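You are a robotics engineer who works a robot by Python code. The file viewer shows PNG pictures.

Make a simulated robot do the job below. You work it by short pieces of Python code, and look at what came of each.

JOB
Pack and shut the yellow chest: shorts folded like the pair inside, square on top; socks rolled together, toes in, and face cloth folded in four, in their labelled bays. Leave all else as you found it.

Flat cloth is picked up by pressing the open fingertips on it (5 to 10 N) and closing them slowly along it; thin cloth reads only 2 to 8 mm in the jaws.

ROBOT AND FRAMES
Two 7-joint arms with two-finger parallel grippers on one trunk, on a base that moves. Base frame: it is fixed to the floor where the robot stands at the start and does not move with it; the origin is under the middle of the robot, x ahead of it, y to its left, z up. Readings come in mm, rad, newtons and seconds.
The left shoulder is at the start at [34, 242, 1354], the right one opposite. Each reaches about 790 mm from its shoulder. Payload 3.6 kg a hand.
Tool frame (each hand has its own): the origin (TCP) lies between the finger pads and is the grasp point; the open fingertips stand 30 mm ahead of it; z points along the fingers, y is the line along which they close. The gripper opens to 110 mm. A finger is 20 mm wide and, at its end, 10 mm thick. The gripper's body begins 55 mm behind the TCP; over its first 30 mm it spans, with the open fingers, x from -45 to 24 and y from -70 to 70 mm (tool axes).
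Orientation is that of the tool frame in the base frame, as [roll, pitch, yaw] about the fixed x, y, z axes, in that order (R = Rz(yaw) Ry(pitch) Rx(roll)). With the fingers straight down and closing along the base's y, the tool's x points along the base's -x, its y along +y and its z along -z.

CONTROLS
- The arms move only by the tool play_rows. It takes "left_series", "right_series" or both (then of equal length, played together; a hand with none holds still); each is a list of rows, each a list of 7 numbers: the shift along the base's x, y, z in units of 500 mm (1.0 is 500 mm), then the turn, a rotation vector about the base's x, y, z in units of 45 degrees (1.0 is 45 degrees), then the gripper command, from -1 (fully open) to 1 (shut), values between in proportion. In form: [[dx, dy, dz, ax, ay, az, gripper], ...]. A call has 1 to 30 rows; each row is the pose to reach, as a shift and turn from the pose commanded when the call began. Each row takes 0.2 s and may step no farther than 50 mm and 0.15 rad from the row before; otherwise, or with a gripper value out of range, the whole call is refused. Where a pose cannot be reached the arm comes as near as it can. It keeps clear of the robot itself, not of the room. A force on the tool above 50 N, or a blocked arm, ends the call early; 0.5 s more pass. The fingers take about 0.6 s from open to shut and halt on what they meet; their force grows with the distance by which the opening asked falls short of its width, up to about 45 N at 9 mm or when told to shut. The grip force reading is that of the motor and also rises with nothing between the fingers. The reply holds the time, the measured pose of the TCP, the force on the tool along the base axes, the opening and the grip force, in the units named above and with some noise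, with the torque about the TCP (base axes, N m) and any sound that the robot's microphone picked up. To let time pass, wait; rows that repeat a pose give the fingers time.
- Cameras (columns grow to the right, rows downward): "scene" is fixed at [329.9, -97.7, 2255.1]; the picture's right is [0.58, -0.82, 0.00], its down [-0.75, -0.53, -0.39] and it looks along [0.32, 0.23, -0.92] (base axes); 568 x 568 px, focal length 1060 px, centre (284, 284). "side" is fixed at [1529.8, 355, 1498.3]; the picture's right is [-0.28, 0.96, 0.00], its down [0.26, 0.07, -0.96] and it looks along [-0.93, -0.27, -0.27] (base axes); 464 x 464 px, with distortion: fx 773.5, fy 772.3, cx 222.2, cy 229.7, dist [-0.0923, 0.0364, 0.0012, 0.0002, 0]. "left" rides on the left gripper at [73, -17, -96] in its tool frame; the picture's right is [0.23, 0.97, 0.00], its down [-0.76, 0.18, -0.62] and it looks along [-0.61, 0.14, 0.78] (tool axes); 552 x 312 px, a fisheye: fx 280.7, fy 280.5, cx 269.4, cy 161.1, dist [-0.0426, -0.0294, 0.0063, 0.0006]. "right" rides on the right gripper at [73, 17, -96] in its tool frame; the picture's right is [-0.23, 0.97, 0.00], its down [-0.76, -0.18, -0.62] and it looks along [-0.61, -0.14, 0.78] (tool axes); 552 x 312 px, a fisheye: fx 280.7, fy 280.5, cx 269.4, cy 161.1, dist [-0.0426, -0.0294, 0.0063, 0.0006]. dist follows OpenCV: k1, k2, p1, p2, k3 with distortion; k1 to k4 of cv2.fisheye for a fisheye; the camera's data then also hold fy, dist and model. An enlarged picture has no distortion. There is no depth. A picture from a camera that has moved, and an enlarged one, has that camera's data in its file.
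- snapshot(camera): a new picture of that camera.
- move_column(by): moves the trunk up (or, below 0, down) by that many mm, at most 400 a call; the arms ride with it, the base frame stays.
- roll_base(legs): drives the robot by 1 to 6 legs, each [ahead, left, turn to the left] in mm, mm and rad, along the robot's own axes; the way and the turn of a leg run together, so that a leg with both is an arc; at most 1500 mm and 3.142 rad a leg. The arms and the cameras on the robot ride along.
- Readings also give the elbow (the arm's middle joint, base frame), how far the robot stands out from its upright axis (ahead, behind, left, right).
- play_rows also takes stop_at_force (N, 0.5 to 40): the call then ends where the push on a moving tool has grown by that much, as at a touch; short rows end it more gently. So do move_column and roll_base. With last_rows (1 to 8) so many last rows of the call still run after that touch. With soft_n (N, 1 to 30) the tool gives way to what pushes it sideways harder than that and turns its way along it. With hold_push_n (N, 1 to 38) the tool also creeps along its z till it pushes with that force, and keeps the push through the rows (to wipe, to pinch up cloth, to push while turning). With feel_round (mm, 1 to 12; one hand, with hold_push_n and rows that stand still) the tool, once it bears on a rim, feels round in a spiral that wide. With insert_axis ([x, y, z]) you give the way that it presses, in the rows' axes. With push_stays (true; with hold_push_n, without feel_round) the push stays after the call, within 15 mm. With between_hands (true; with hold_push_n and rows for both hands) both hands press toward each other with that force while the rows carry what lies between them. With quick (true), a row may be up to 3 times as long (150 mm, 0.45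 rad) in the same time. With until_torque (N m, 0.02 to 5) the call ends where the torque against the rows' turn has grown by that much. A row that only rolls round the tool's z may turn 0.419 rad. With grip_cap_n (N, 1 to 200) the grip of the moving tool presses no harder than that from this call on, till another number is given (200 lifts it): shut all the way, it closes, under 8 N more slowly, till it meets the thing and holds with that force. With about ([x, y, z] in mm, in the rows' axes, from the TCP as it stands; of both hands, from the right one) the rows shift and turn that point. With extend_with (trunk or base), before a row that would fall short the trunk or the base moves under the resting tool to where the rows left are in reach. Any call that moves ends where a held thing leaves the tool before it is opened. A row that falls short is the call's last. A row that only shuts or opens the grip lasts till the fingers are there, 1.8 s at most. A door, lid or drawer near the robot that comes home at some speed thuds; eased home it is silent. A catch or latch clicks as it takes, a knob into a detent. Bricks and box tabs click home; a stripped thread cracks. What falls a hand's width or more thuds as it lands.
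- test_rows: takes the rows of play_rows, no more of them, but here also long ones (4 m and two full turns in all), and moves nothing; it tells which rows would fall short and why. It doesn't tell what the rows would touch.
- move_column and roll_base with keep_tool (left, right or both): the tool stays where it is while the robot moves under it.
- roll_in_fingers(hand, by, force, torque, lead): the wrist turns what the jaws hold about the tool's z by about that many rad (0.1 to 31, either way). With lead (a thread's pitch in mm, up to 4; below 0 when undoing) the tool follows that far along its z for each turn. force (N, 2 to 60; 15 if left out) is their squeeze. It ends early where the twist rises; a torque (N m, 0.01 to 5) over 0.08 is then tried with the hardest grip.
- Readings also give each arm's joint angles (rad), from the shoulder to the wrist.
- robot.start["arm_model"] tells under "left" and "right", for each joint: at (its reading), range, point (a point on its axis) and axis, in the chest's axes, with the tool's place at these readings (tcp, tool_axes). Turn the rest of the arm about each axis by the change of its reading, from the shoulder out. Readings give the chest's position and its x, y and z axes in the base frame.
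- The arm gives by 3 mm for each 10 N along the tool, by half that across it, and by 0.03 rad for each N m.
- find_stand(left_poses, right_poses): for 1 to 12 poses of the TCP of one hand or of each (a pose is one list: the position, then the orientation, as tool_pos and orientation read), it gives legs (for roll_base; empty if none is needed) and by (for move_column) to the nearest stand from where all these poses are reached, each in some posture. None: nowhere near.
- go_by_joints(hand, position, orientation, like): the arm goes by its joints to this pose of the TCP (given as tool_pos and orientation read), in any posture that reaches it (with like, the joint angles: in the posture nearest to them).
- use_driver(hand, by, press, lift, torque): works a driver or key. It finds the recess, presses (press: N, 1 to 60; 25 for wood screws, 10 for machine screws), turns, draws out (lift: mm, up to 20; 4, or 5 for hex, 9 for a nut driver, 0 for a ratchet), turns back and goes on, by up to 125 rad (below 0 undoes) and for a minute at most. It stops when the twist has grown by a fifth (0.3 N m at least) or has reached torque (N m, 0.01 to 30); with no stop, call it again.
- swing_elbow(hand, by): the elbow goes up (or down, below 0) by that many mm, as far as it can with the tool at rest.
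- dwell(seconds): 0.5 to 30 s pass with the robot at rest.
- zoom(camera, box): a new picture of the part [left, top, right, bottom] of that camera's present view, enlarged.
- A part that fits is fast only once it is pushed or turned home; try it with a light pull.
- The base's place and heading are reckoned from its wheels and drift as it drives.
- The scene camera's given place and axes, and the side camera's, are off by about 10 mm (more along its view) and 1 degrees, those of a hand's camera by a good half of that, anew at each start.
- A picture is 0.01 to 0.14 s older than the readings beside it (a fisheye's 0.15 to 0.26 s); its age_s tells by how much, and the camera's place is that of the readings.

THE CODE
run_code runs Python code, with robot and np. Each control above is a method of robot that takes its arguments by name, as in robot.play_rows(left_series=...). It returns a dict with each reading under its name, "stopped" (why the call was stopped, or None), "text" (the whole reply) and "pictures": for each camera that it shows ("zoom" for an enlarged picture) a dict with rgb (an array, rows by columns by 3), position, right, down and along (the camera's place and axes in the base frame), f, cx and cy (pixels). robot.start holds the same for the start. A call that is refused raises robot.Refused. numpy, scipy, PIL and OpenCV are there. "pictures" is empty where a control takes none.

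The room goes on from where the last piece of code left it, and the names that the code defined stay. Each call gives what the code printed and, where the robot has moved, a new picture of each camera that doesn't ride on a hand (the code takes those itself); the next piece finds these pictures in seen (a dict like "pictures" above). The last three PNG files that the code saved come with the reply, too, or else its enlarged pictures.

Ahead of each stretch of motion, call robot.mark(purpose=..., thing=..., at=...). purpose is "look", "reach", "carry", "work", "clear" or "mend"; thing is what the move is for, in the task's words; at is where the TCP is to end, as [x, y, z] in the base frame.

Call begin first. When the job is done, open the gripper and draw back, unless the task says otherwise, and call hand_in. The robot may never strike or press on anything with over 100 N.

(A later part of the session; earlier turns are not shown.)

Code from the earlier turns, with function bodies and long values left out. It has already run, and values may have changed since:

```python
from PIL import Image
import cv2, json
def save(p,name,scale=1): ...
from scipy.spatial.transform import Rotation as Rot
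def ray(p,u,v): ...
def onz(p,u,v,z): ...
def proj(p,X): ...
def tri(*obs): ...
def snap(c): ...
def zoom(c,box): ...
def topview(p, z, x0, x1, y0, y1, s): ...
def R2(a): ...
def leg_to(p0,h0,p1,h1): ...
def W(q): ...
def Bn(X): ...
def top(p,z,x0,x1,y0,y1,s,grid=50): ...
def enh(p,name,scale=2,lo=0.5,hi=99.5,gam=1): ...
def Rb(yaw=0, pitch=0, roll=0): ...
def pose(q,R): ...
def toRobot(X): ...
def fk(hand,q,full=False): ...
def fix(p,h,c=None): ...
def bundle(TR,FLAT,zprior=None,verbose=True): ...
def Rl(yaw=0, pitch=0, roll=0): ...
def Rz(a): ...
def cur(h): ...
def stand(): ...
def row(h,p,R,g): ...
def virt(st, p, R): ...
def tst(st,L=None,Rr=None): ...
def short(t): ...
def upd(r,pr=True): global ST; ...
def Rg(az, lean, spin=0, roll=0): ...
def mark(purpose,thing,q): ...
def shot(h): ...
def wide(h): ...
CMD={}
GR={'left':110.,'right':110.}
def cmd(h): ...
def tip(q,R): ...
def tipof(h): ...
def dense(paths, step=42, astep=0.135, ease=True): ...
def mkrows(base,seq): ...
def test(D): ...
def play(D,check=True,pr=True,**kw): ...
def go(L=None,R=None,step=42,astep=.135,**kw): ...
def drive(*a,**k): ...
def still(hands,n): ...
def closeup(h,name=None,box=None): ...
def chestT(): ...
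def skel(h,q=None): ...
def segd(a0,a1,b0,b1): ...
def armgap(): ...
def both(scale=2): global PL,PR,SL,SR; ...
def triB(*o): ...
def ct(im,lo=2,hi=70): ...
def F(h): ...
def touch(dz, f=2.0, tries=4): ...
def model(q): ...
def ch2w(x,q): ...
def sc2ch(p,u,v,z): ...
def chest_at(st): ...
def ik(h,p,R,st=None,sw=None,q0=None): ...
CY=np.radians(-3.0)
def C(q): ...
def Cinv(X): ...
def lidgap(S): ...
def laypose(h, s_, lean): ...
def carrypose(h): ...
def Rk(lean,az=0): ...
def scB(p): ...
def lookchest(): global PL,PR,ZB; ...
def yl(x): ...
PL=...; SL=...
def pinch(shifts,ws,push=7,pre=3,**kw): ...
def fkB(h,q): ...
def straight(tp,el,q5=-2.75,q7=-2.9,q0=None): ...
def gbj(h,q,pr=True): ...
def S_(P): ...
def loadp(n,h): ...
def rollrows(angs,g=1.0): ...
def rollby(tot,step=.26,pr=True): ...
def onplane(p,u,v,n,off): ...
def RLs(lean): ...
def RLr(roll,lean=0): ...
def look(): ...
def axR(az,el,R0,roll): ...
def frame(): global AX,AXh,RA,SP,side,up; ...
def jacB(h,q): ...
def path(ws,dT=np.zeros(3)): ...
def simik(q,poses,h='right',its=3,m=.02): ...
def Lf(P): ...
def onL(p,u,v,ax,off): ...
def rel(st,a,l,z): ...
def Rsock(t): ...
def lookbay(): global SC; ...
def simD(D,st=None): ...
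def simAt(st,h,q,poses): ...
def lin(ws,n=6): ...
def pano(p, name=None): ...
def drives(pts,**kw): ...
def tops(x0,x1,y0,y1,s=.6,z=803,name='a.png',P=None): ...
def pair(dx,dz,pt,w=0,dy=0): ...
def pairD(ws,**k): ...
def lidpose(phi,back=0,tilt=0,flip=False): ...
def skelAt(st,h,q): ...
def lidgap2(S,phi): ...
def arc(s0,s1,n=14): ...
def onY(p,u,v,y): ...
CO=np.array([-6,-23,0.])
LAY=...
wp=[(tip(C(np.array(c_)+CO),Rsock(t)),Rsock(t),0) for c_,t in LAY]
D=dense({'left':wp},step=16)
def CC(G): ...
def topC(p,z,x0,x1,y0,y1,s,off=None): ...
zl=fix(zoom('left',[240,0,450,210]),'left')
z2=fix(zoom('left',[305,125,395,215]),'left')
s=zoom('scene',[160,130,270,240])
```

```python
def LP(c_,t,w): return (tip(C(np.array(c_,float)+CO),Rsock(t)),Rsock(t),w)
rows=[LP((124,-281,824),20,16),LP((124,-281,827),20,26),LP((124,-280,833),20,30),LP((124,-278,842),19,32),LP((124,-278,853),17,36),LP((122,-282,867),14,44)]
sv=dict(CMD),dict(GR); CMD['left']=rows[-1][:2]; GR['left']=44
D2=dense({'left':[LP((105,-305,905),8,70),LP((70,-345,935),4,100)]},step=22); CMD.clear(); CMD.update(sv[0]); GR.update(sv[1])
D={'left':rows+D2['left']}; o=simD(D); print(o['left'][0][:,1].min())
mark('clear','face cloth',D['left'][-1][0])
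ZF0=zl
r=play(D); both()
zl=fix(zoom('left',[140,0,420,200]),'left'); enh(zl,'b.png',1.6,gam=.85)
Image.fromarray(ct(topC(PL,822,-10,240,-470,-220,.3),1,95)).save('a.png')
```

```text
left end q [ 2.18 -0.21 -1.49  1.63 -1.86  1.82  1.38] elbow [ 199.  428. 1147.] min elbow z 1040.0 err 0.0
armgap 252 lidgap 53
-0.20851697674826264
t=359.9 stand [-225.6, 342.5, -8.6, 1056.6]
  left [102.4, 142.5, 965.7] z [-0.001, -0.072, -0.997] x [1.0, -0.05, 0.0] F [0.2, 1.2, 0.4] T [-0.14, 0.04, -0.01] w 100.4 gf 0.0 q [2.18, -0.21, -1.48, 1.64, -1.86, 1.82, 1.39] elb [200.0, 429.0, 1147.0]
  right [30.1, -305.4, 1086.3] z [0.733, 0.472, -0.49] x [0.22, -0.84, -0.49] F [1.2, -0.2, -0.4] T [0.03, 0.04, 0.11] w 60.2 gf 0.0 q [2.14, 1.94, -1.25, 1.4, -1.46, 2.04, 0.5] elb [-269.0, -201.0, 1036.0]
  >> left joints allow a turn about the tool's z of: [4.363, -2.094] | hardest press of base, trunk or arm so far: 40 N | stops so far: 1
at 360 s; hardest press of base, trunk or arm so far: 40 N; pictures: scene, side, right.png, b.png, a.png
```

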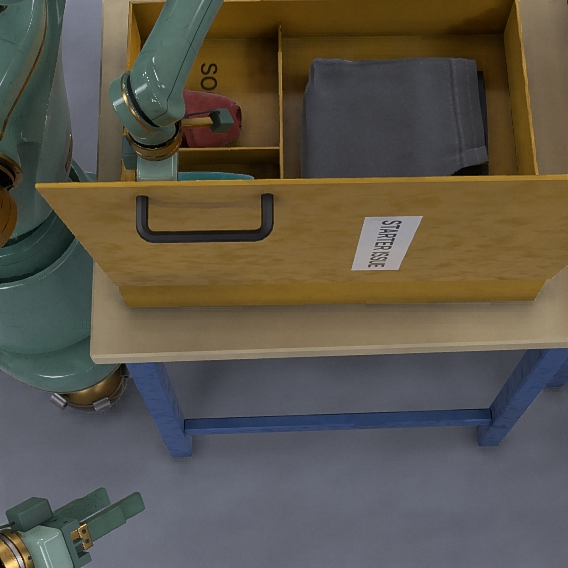

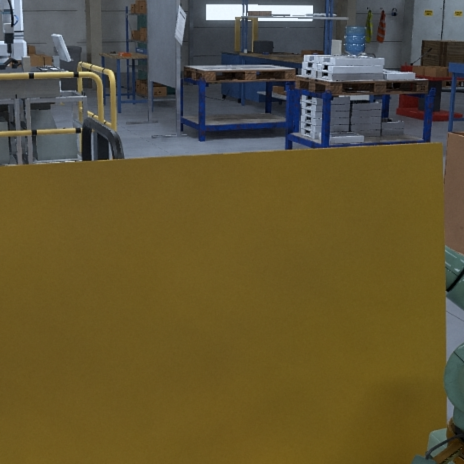

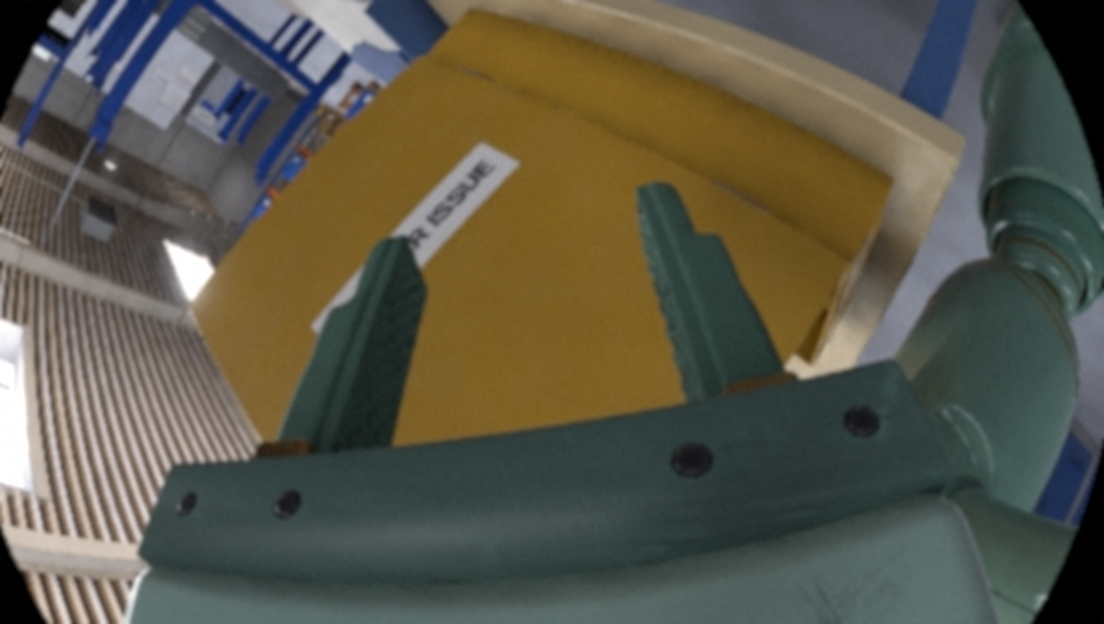

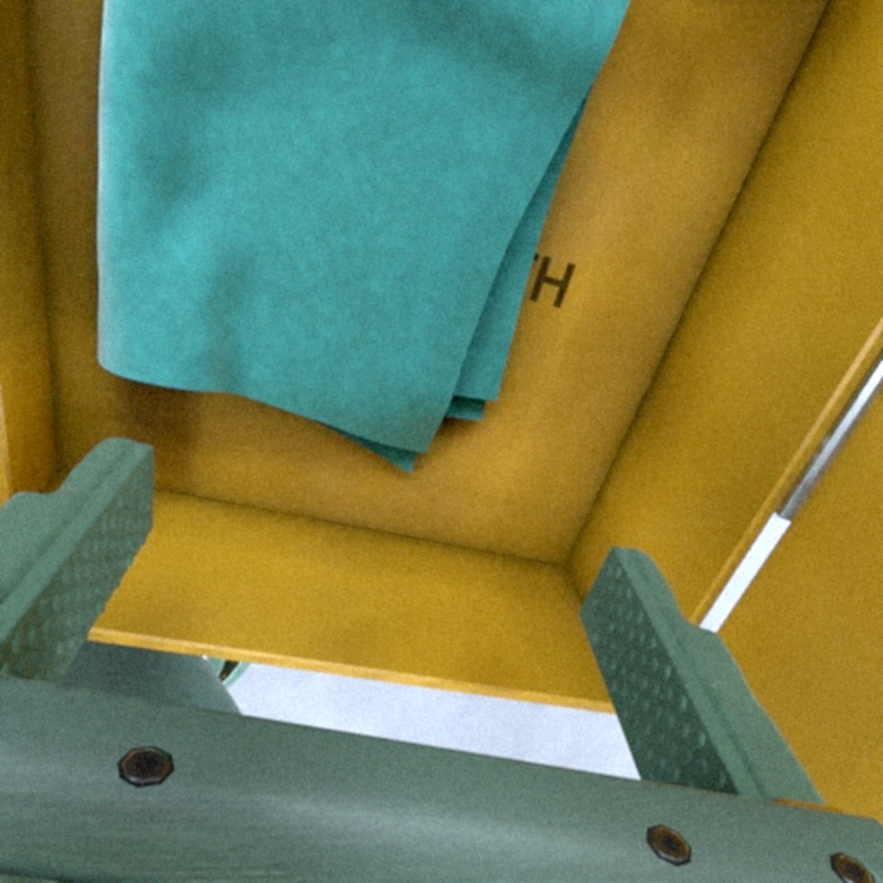

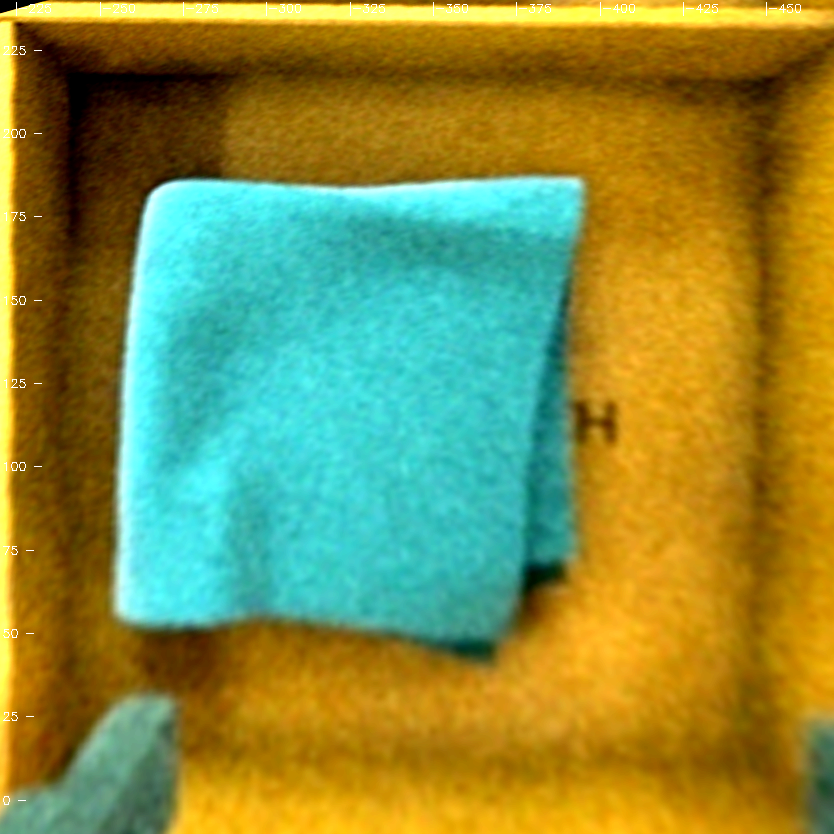

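```python
zq=zl; f_=883/552
cs={}
for nm,(u,v),z_ in (('L1',(427,452),820),('L4',(412,471),811.5),('L2',(498,401),820.5),('L3',(483,418),816),('L1near',(300,415),822),('L2edge',(525,290),820.5),('frontwall rim',(350,668),904),('floor corner',(566,564),807.5)):
    cs[nm]=Cinv(Bn(onz(zq,u/f_,v/f_,z_)))-CO; print(nm,cs[nm].round(1))
ang=np.radians(46); vv=np.array([np.cos(ang),np.sin(ang),0]); uu=np.array([np.sin(ang),-np.cos(ang),0])
def Rj(t): return Rz(CY)@Rz(ang)@Rot.from_euler('y',np.radians(t)).as_matrix()@np.diag([1.,-1,-1])
Rq=Rj(28); print((Rz(-CY)@Rq).round(2))
K=np.mean([cs[n] for n in ('L1','L2','L3','L4')],0); K[2]=0; print(K)
M=K+vv*(17-10*np.cos(np.radians(28)))+[0,0,807.5+1.5+10*np.sin(np.radians(28))]; print(M)
def JP(dv,dz,w,R=None):
    R=Rq if R is None else R; return (tip(C(M+CO+vv*dv+[0,0,dz]),R),R,w)
Rc_=Rz(-CY)@Rq
for a in ((-24,-70,-85),(24,-70,-85),(-24,70,-85),(-45,0,-85),(-10,-56,0),(-10,-60,-25),(85,-17,-115),(-10,56,0)): print(a,(M+Rc_@a).round())
D=dense({'left':[JP(4,60,94),JP(0,12,92)]},step=20); o=simD(D); print(test(D))
```

```text
L1 [  47.3 -374.   820. ]
L4 [  35.3 -371.9  811.5]
L2 [  71.6 -394.8  820.5]
L3 [  63.1 -392.5  816. ]
L1near [  52.2 -324.4  822. ]
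L2edge [ 108.5 -391.9  820.5]
frontwall rim [   4.4 -350.1  904. ]
floor corner [   3.9 -454.   807.5]
[[ 0.61  0.72 -0.33]
 [ 0.64 -0.69 -0.34]
 [-0.47  0.   -0.88]]
[  54.32300123 -383.29077696    0.        ]
[  59.99872417 -377.41339381  813.69471563]
(-24, -70, -85) [  23. -315.  900.]
(24, -70, -85) [  52. -285.  877.]
(-24, 70, -85) [ 123. -413.  900.]
(-45, 0, -85) [  60. -377.  910.]
(-10, -56, 0) [  14. -345.  818.]
(-10, -60, -25) [  19. -334.  840.]
(85, -17, -115) [ 137. -273.  875.]
(-10, 56, 0) [  94. -423.  818.]
left end q [ 1.65 -0.09 -1.47  1.64 -1.97  1.52  2.15] elbow [222. 460. 988.] min elbow z 988.0 err 0.0
armgap 254 lidgap 12
every row is in reach
at 360 s; hardest press of base, trunk or arm so far: 40 N; pictures: scene, side
```

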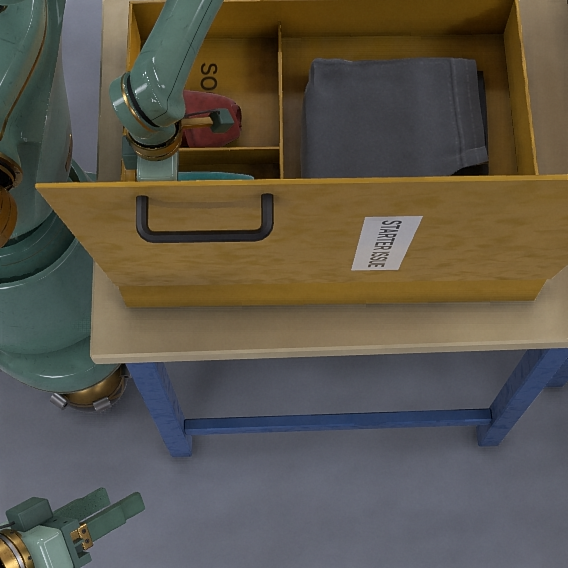

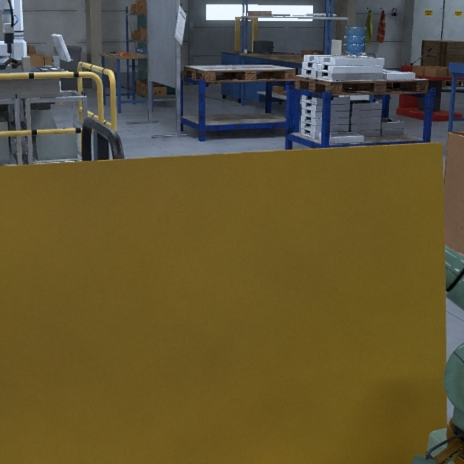

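```python
D=dense({'left':[JP(5,55,88),JP(1,14,86),JP(0,0,86)]},step=18)
mark('reach','face cloth',D['left'][-1][0])
r=play(D); both()
zl=fix(zoom('left',[140,0,420,200]),'left'); enh(zl,'b.png',1.6,gam=.85)
```

```text
t=362.3 stand [-225.6, 342.5, -8.6, 1056.6]
  left [101.4, 118.0, 840.8] z [-0.344, -0.315, -0.885] x [0.65, 0.6, -0.47] F [-0.9, 1.4, -0.5] T [-0.19, -0.08, 0.12] w 87.5 gf 0.0 q [1.64, -0.09, -1.5, 1.64, -1.97, 1.5, 2.15] elb [222.0, 461.0, 985.0]
  right [30.0, -305.5, 1086.3] z [0.733, 0.472, -0.49] x [0.22, -0.84, -0.49] F [1.1, -0.3, -0.6] T [0.06, 0.01, 0.12] w 60.2 gf 0.0 q [2.14, 1.94, -1.25, 1.4, -1.46, 2.04, 0.5] elb [-269.0, -201.0, 1036.0]
  >> left joints allow a turn about the tool's z of: [5.236, -1.222] | hardest press of base, trunk or arm so far: 40 N | stops so far: 1
at 362 s; hardest press of base, trunk or arm so far: 40 N; pictures: scene, side, left.png, right.png, b.png
```

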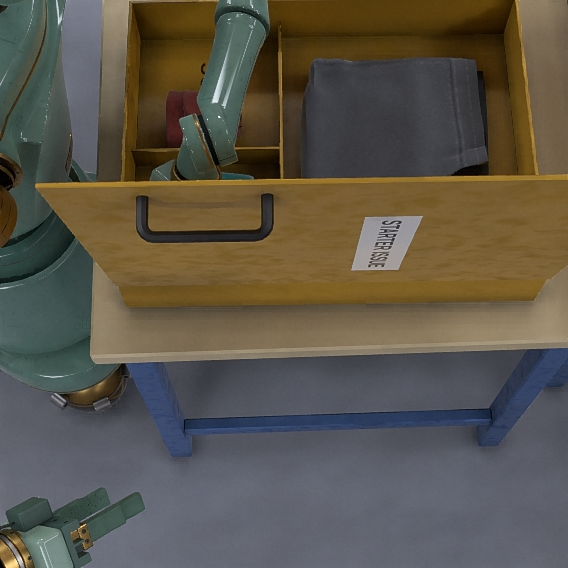

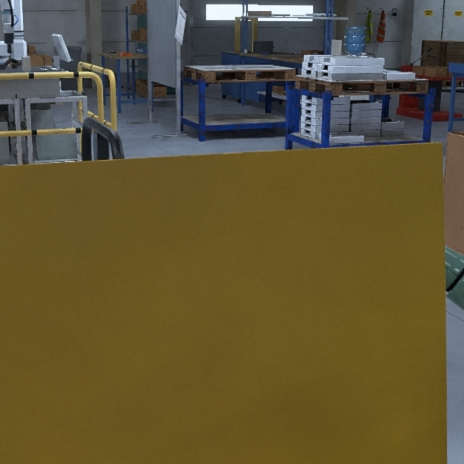

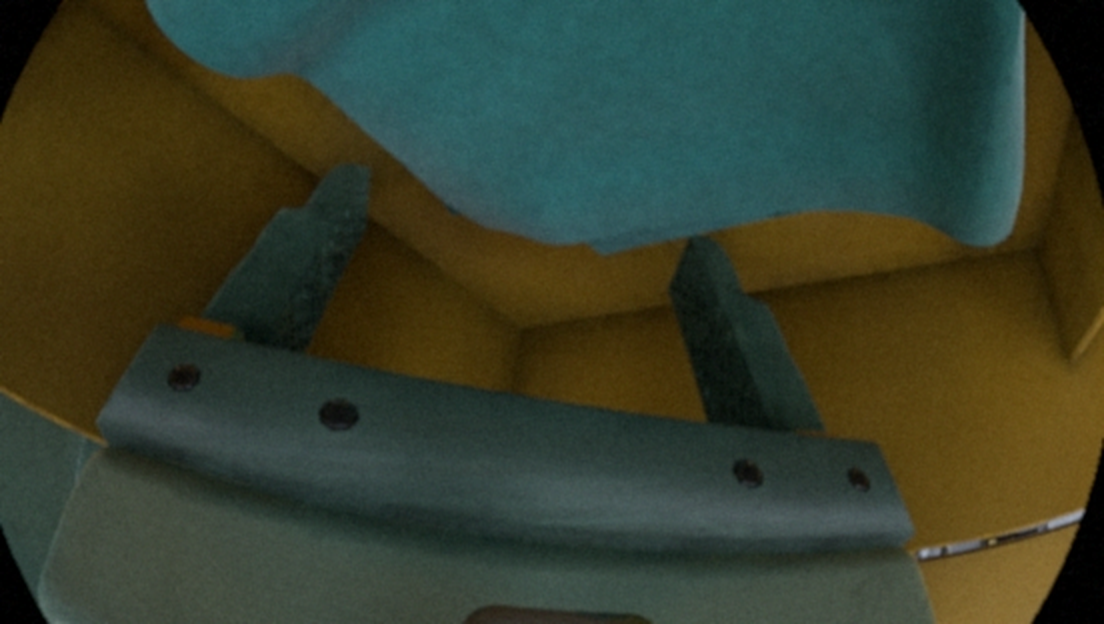

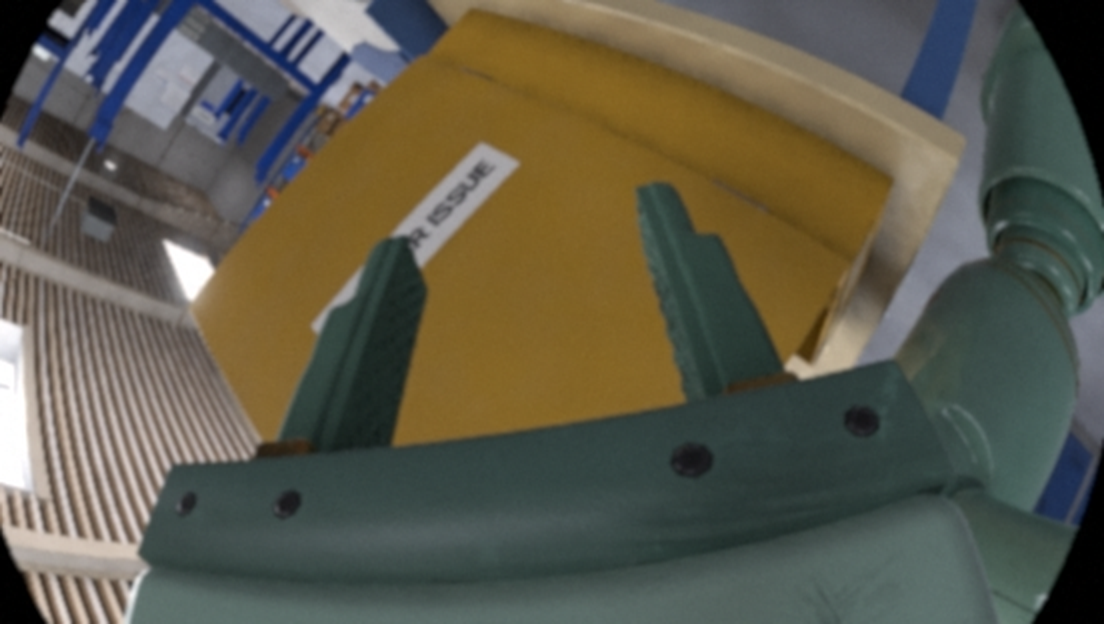

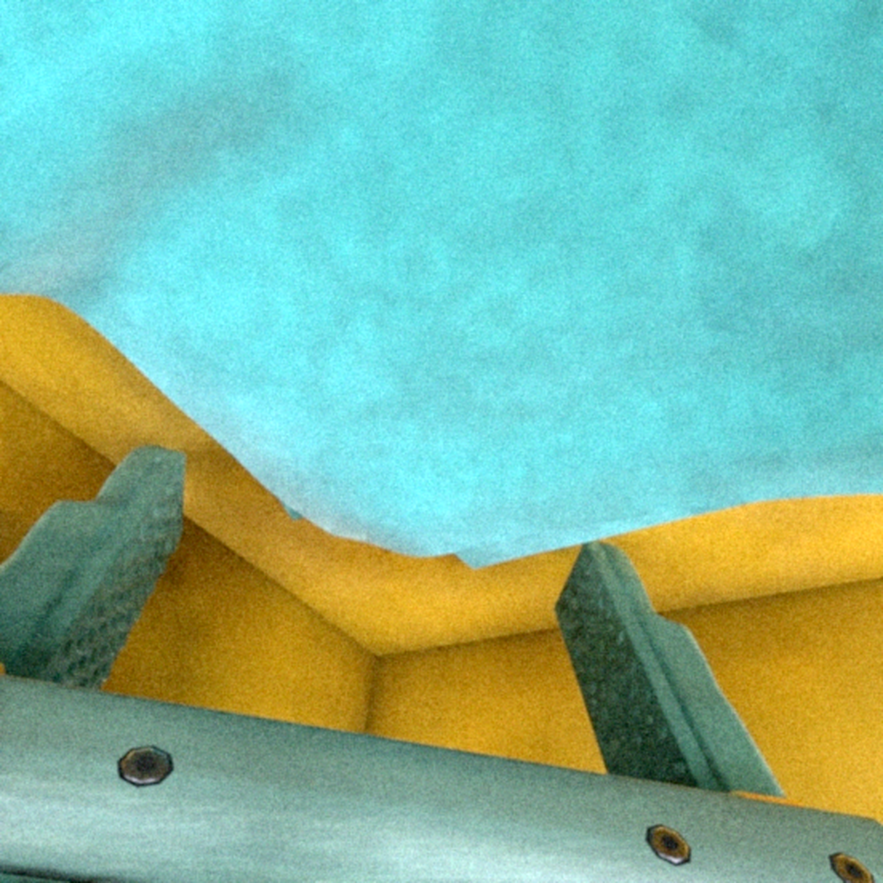

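```python
def triC(*o):
    X,e=tri(*o); return (Cinv(Bn(X))-CO).round(1),e
for nm,a,b in (('L2',(498,401),(478,567)),('L4',(412,471),(294,520)),('L1',(427,452),(331,534)),('floor corner',(566,564),(375,656))):
    print(nm,triC((zq,a[0]/f_,a[1]/f_),(zl,b[0]/f_,b[1]/f_)))
T_=Cinv(tipof('left'))-CO; Rc_=Rz(-CY)@cur('left')[1]; print(T_.round(1),(T_+Rc_@[10,-43.7,0]).round(1),(T_+Rc_@[10,43.7,0]).round(1))
for a in ([10,-43.7,0],[10,43.7,0]): print(proj(zl,W(C(T_+Rc_@a+CO)))*f_)
```

```text
L2 (array([  70.9, -397.5,  813. ]), [1.4, 1.4])
L4 (array([  32.6, -373.9,  803.5]), [0.7, 0.7])
L1 (array([  43.6, -376.6,  809.1]), [0.3, 0.3])
floor corner (array([  -1.5, -459.6,  796.8]), [0.2, 0.2])
[  59.  -376.2  814.3] [  33.8 -339.4  809.7] [  96.5 -400.3  809.5]
[179.87057585 449.34518853]
[582.81234306 535.84307069]
at 362 s; hardest press of base, trunk or arm so far: 40 N; pictures: none, as the robot has not moved
```

```python
D={'left':[JP(-2,0,93),JP(-2,-4,93),JP(-2,-8,93),JP(-2,-11,93),JP(-2,-13,93)]}
r=play(D,check=False,stop_at_force=2.5)
print(Cinv(tipof('left'))-CO)
zl=fix(zoom('left',[140,0,420,200]),'left'); enh(zl,'b.png',1.6,gam=.85)
```

```text
t=363.5 stand [-225.5, 342.5, -8.6, 1056.6] STOPPED: stopped in row 4 (left hand): the force on the tool changed by as much as was asked; the commanded pose now lies on the row's line, as far along as the tool got
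  left [100.3, 116.5, 838.4] z [-0.343, -0.316, -0.885] x [0.65, 0.6, -0.47] F [-0.2, 1.8, 0.6] T [-0.25, -0.11, 0.16] w 93.4 gf 0.1 q [1.63, -0.09, -1.5, 1.64, -1.98, 1.49, 2.15] elb [221.0, 459.0, 983.0]
  right [29.7, -305.3, 1086.5] z [0.733, 0.472, -0.49] x [0.22, -0.84, -0.49] F [0.9, -0.4, -0.4] T [0.06, 0.01, 0.12] w 60.2 gf 0.1 q [2.14, 1.94, -1.25, 1.4, -1.46, 2.04, 0.5] elb [-269.0, -201.0, 1036.0]
  >> left joints allow a turn about the tool's z of: [5.236, -1.222] | hardest press of base, trunk or arm so far: 40 N | stops so far: 1 | stopped in row 4 (left hand): the force on the tool changed by as much as was asked; the commanded pose now lies on the row's line, as far along as the tool got
[  58.03254472 -377.85629024  811.85978519]
at 364 s; hardest press of base, trunk or arm so far: 40 N; pictures: scene, side, b.png
```

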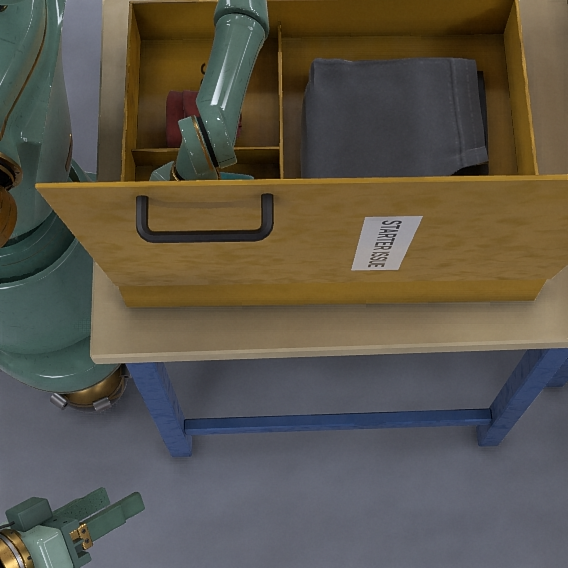

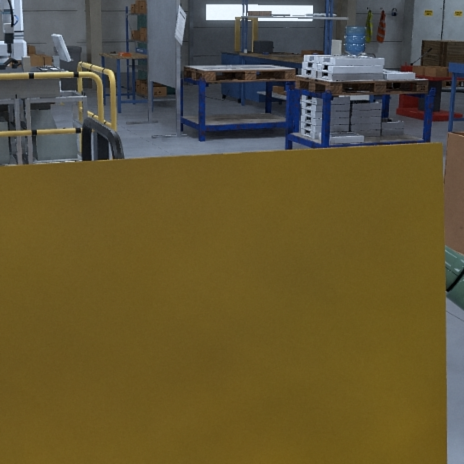

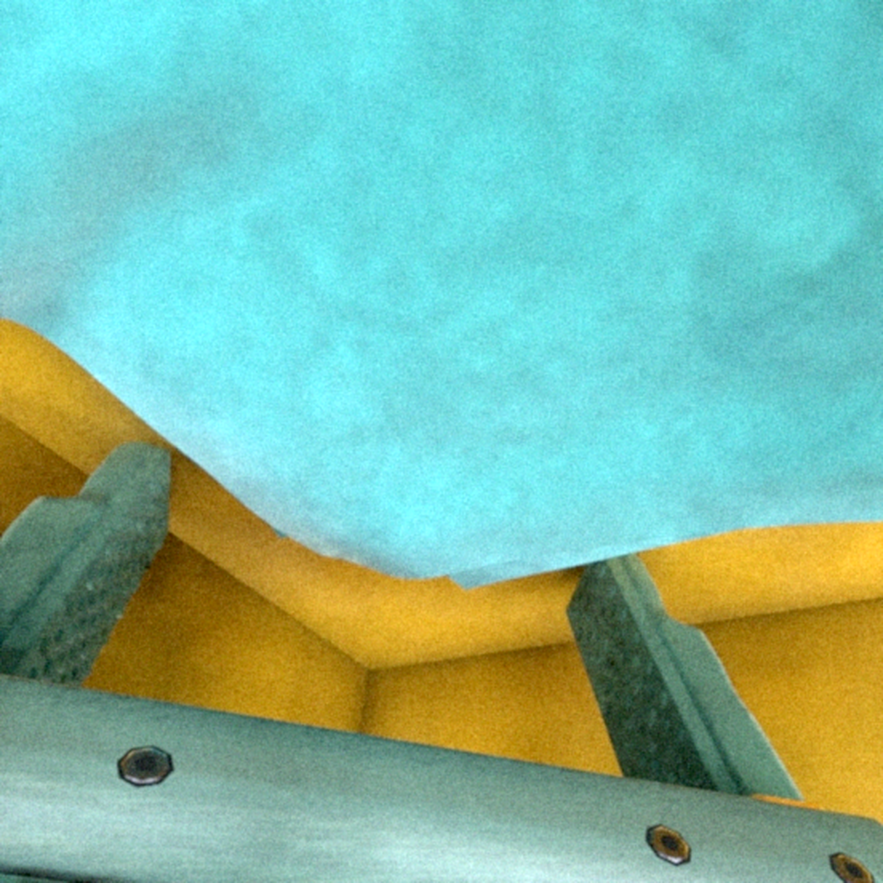

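```python
SL=shot('left'); PL=wide('left'); enh(SL,'left.png',2,gam=.6); enh(PL,'a.png',2,gam=.6)
s=zoom('scene',[110,100,270,260]); enh(s,'c.png',1.5)
print(Cinv(Bn(SL['position']))-CO)
```

```text
[ 133.64758062 -281.06311478  896.66155745]
at 364 s; hardest press of base, trunk or arm so far: 40 N; pictures: left.png, a.png, c.png
```

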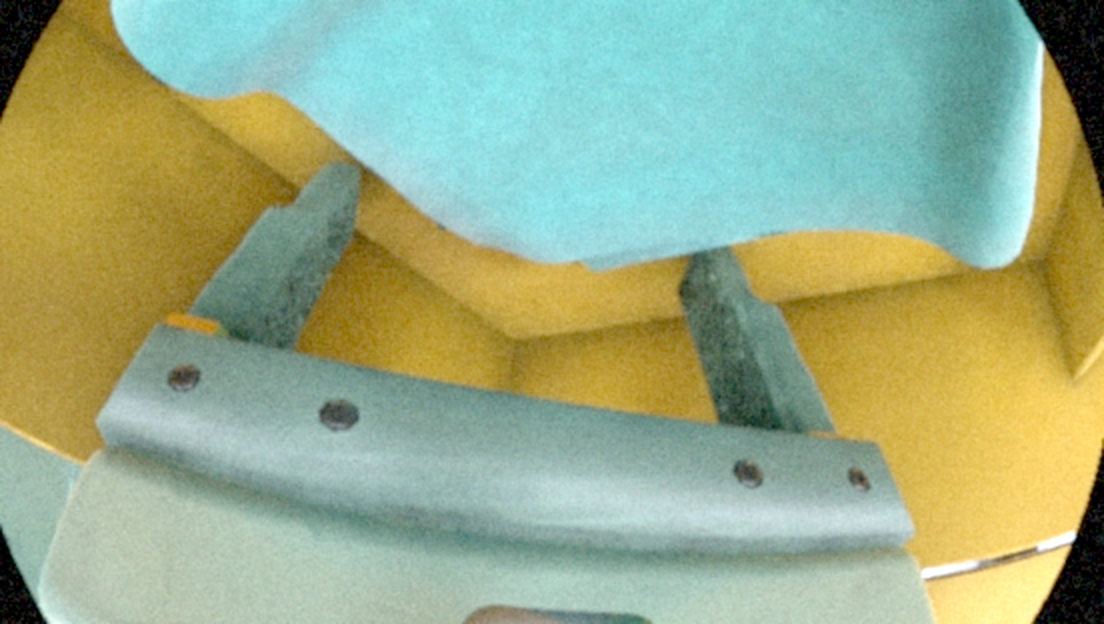

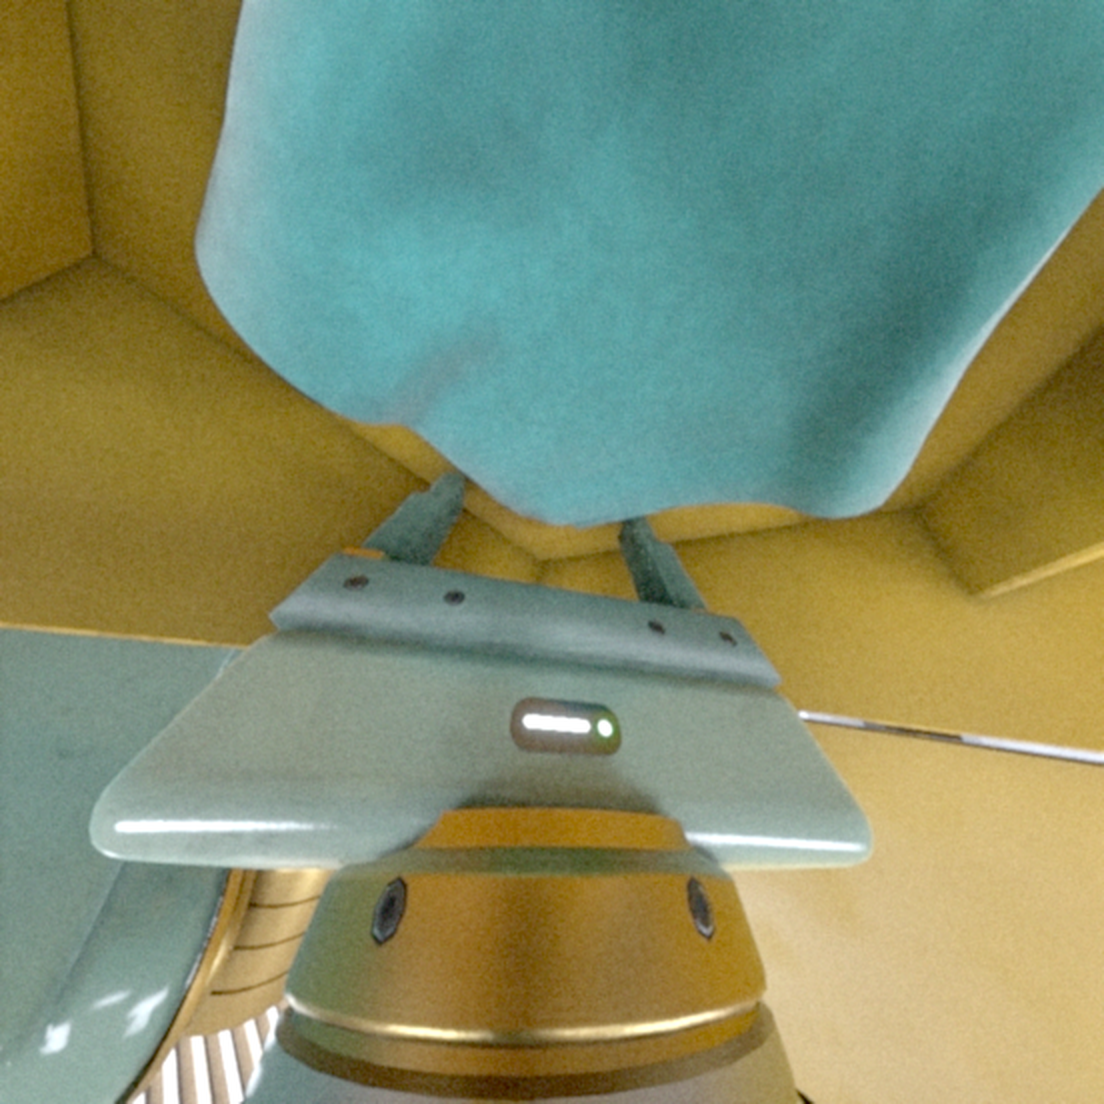

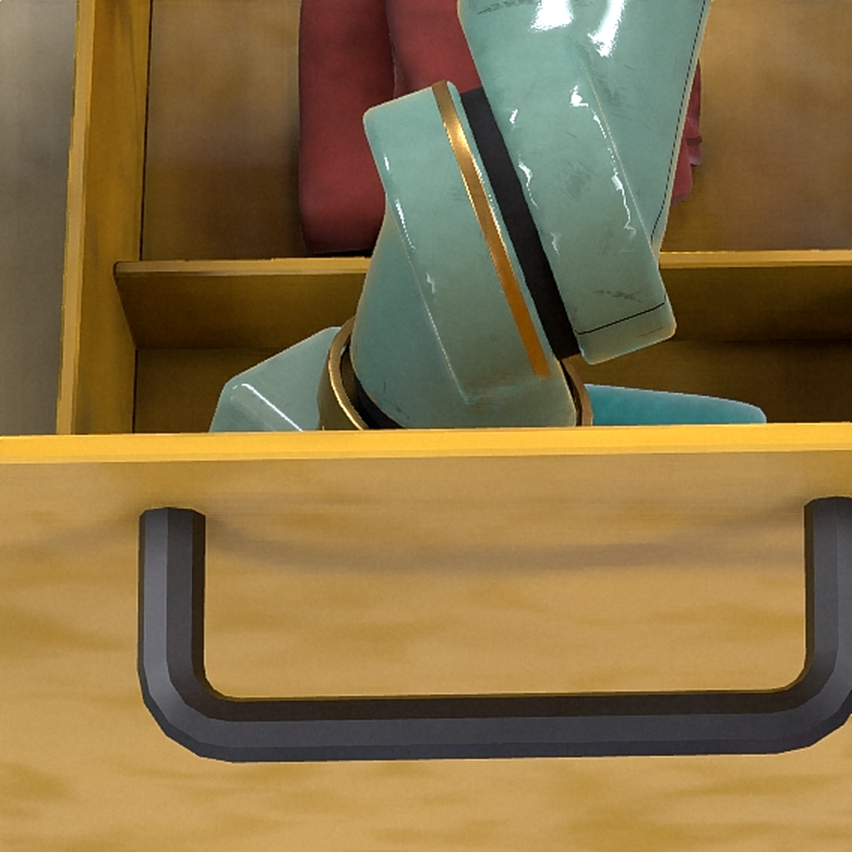

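```python
for z_ in (807,803,799):
    P=[Cinv(Bn(onz(PL,u/2,v/2,z_)))-CO for u,v in ((93,253),(541,562),(915,510))]
    print(z_,np.round(P,1).tolist(),np.linalg.norm(P[0]-P[1]).round(1),np.linalg.norm(P[2]-P[1]).round(1))
    print('  L2',(Cinv(Bn(onz(zl,470/f_,588/f_,z_+13.5)))-CO).round(1),'L4',(Cinv(Bn(onz(zl,283/f_,538/f_,z_+4.5)))-CO).round(1))
```

```text
807 [[5.3, -233.5, 807.0], [3.1, -452.3, 807.0], [220.4, -459.9, 807.0]] 218.8 217.4
  L2 [  72.8 -392.9  820.5] L4 [  36.  -369.9  811.5]
803 [[-0.4, -231.4, 803.0], [-2.7, -459.9, 803.0], [224.3, -467.9, 803.0]] 228.6 227.1
  L2 [  69.6 -398.8  816.5] L4 [  31.4 -374.   807.5]
799 [[-6.1, -229.2, 799.0], [-8.5, -467.6, 799.0], [228.2, -475.9, 799.0]] 238.3 236.8
  L2 [  66.4 -404.7  812.5] L4 [  26.8 -378.2  803.5]
at 364 s; hardest press of base, trunk or arm so far: 40 N; pictures: none, as the robot has not moved
```

```python
CMD.pop('left',None)
mark('work','face cloth',JP(2,-1,44)[0])
D={'left':[JP(0,-1,90),JP(2,-1,84),JP(3,-1,77),JP(3.5,-1,70),JP(4,-1,63),JP(4.5,-1,56),JP(5,-1,50)]}
r=play(D,check=False)
robot.dwell(seconds=0.5) if False else None
SL=shot('left'); PL=wide('left'); enh(SL,'left.png',2,gam=.6); enh(PL,'a.png',2,gam=.6)
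```

```text
t=370.9 stand [-225.5, 342.5, -8.6, 1056.6]
  left [105.4, 120.0, 839.4] z [-0.342, -0.323, -0.882] x [0.64, 0.61, -0.47] F [-0.9, 1.4, -0.9] T [-0.22, -0.04, 0.13] w 49.4 gf 0.0 q [1.63, -0.08, -1.5, 1.65, -1.97, 1.49, 2.15] elb [223.0, 466.0, 983.0]
  right [29.9, -305.5, 1086.3] z [0.733, 0.472, -0.49] x [0.22, -0.84, -0.49] F [0.6, -0.2, -0.4] T [0.03, -0.01, 0.07] w 60.2 gf 0.0 q [2.14, 1.94, -1.25, 1.4, -1.46, 2.04, 0.5] elb [-269.0, -201.0, 1036.0]
  >> left joints allow a turn about the tool's z of: [5.061, -1.222] | hardest press of base, trunk or arm so far: 40 N | stops so far: 1
at 371 s; hardest press of base, trunk or arm so far: 40 N; pictures: scene, side, left.png, a.png
```

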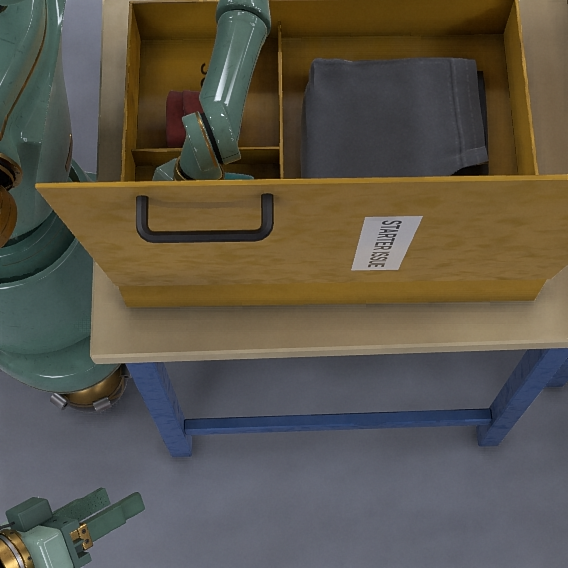

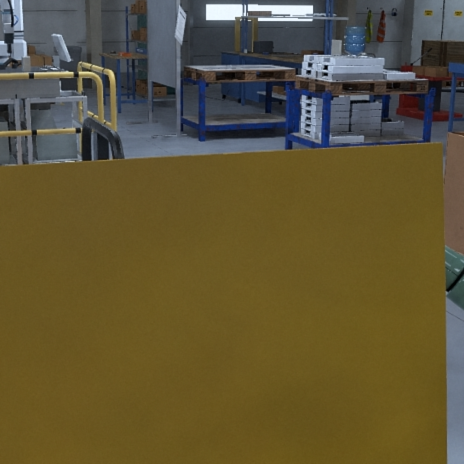

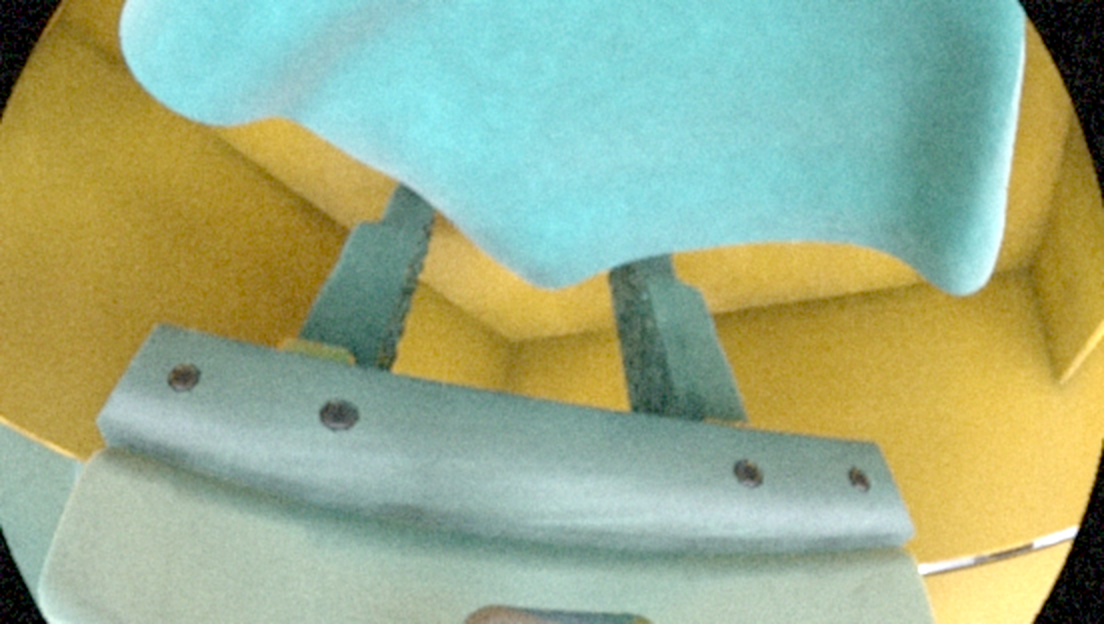

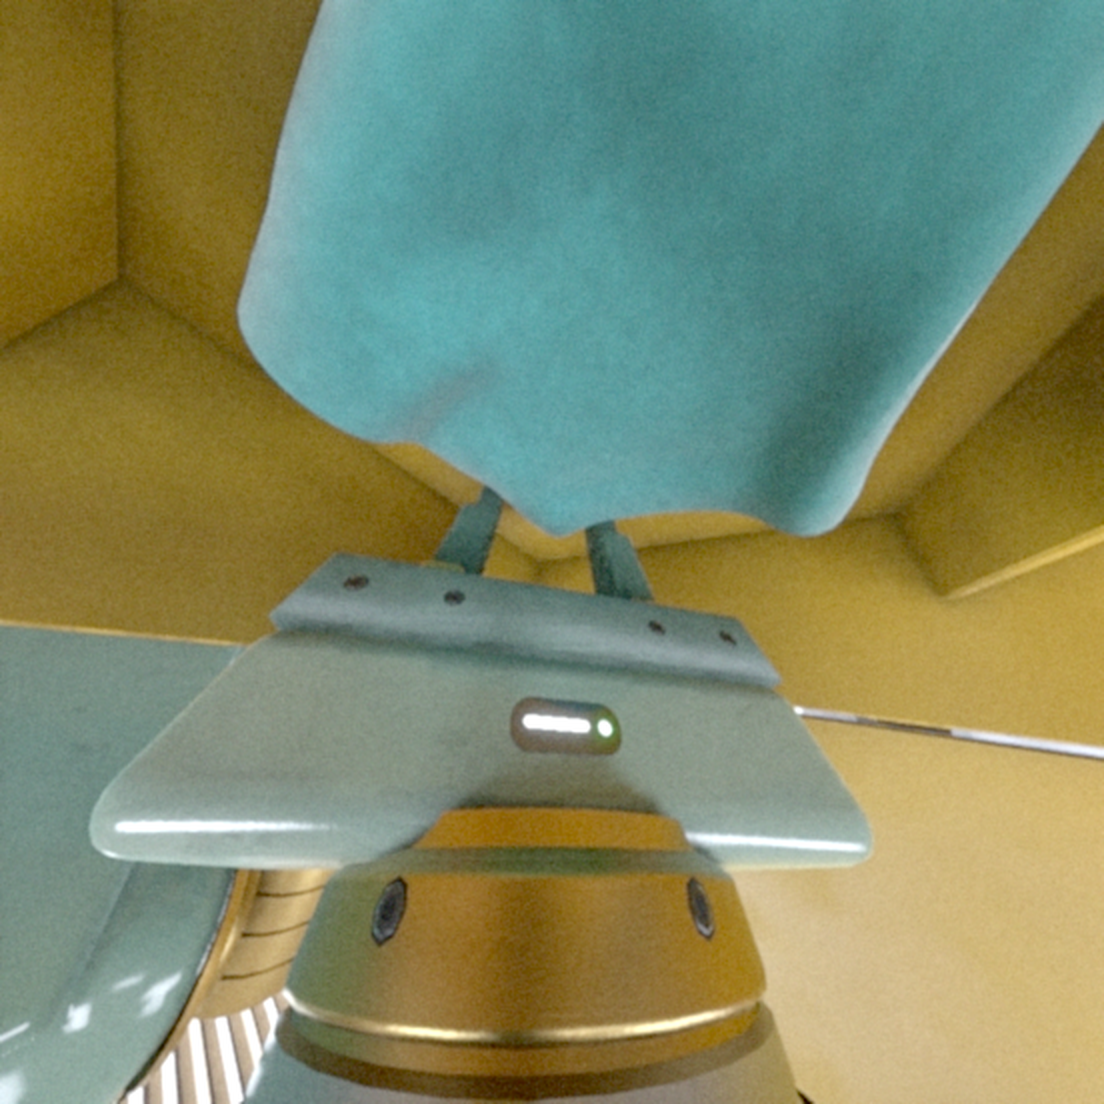

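```python
D={'left':[JP(5,-1,43),JP(5,-1,40),JP(4,-1,52),JP(2,0,68),JP(0,3,80),JP(0,12,86),JP(2,28,90)]}
sv=dict(CMD),dict(GR); CMD['left']=D['left'][-1][:2]; GR['left']=90
Rv=Rz(CY)@Rz(np.radians(20))@Rot.from_euler('y',np.radians(8)).as_matrix()@np.diag([1.,-1,-1])
D2=dense({'left':[JP(5,58,94),(tip(C(np.array([72,-335,935.])+CO),Rv),Rv,100)]},step=26); CMD.clear(); CMD.update(sv[0]); GR.update(sv[1])
D['left']+=D2['left']; o=simD(D)
mark('clear','face cloth',D['left'][-1][0])
r=play(D)
import time; time.sleep(.3)
both(); zl=fix(zoom('left',[140,0,420,200]),'left'); enh(zl,'b.png',1.6,gam=.85)
Image.fromarray(ct(topC(PL,820,-10,240,-470,-220,.3),1,95)).save('a.png')
```

```text
left end q [ 2.12 -0.17 -1.47  1.58 -1.8   1.87  1.63] elbow [ 209.  437. 1130.] min elbow z 983.0 err 0.0
armgap 268 lidgap 10
t=374.5 stand [-225.6, 342.5, -8.6, 1056.6]
  left [110.0, 149.6, 964.7] z [-0.135, -0.043, -0.99] x [0.95, 0.29, -0.14] F [-0.1, 1.1, 0.0] T [-0.13, 0.01, 0.01] w 98.6 gf 0.1 q [2.12, -0.18, -1.47, 1.58, -1.8, 1.86, 1.64] elb [208.0, 438.0, 1130.0]
  right [29.6, -305.7, 1086.2] z [0.732, 0.474, -0.49] x [0.22, -0.84, -0.49] F [0.7, -0.5, -0.5] T [0.06, 0.0, 0.12] w 60.2 gf 0.0 q [2.14, 1.94, -1.25, 1.4, -1.46, 2.04, 0.5] elb [-269.0, -201.0, 1036.0]
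  >> left joints allow a turn about the tool's z of: [4.538, -1.396] | hardest press of base, trunk or arm so far: 40 N | stops so far: 1
at 375 s; hardest press of base, trunk or arm so far: 40 N; pictures: scene, side, right.png, b.png, a.png
```

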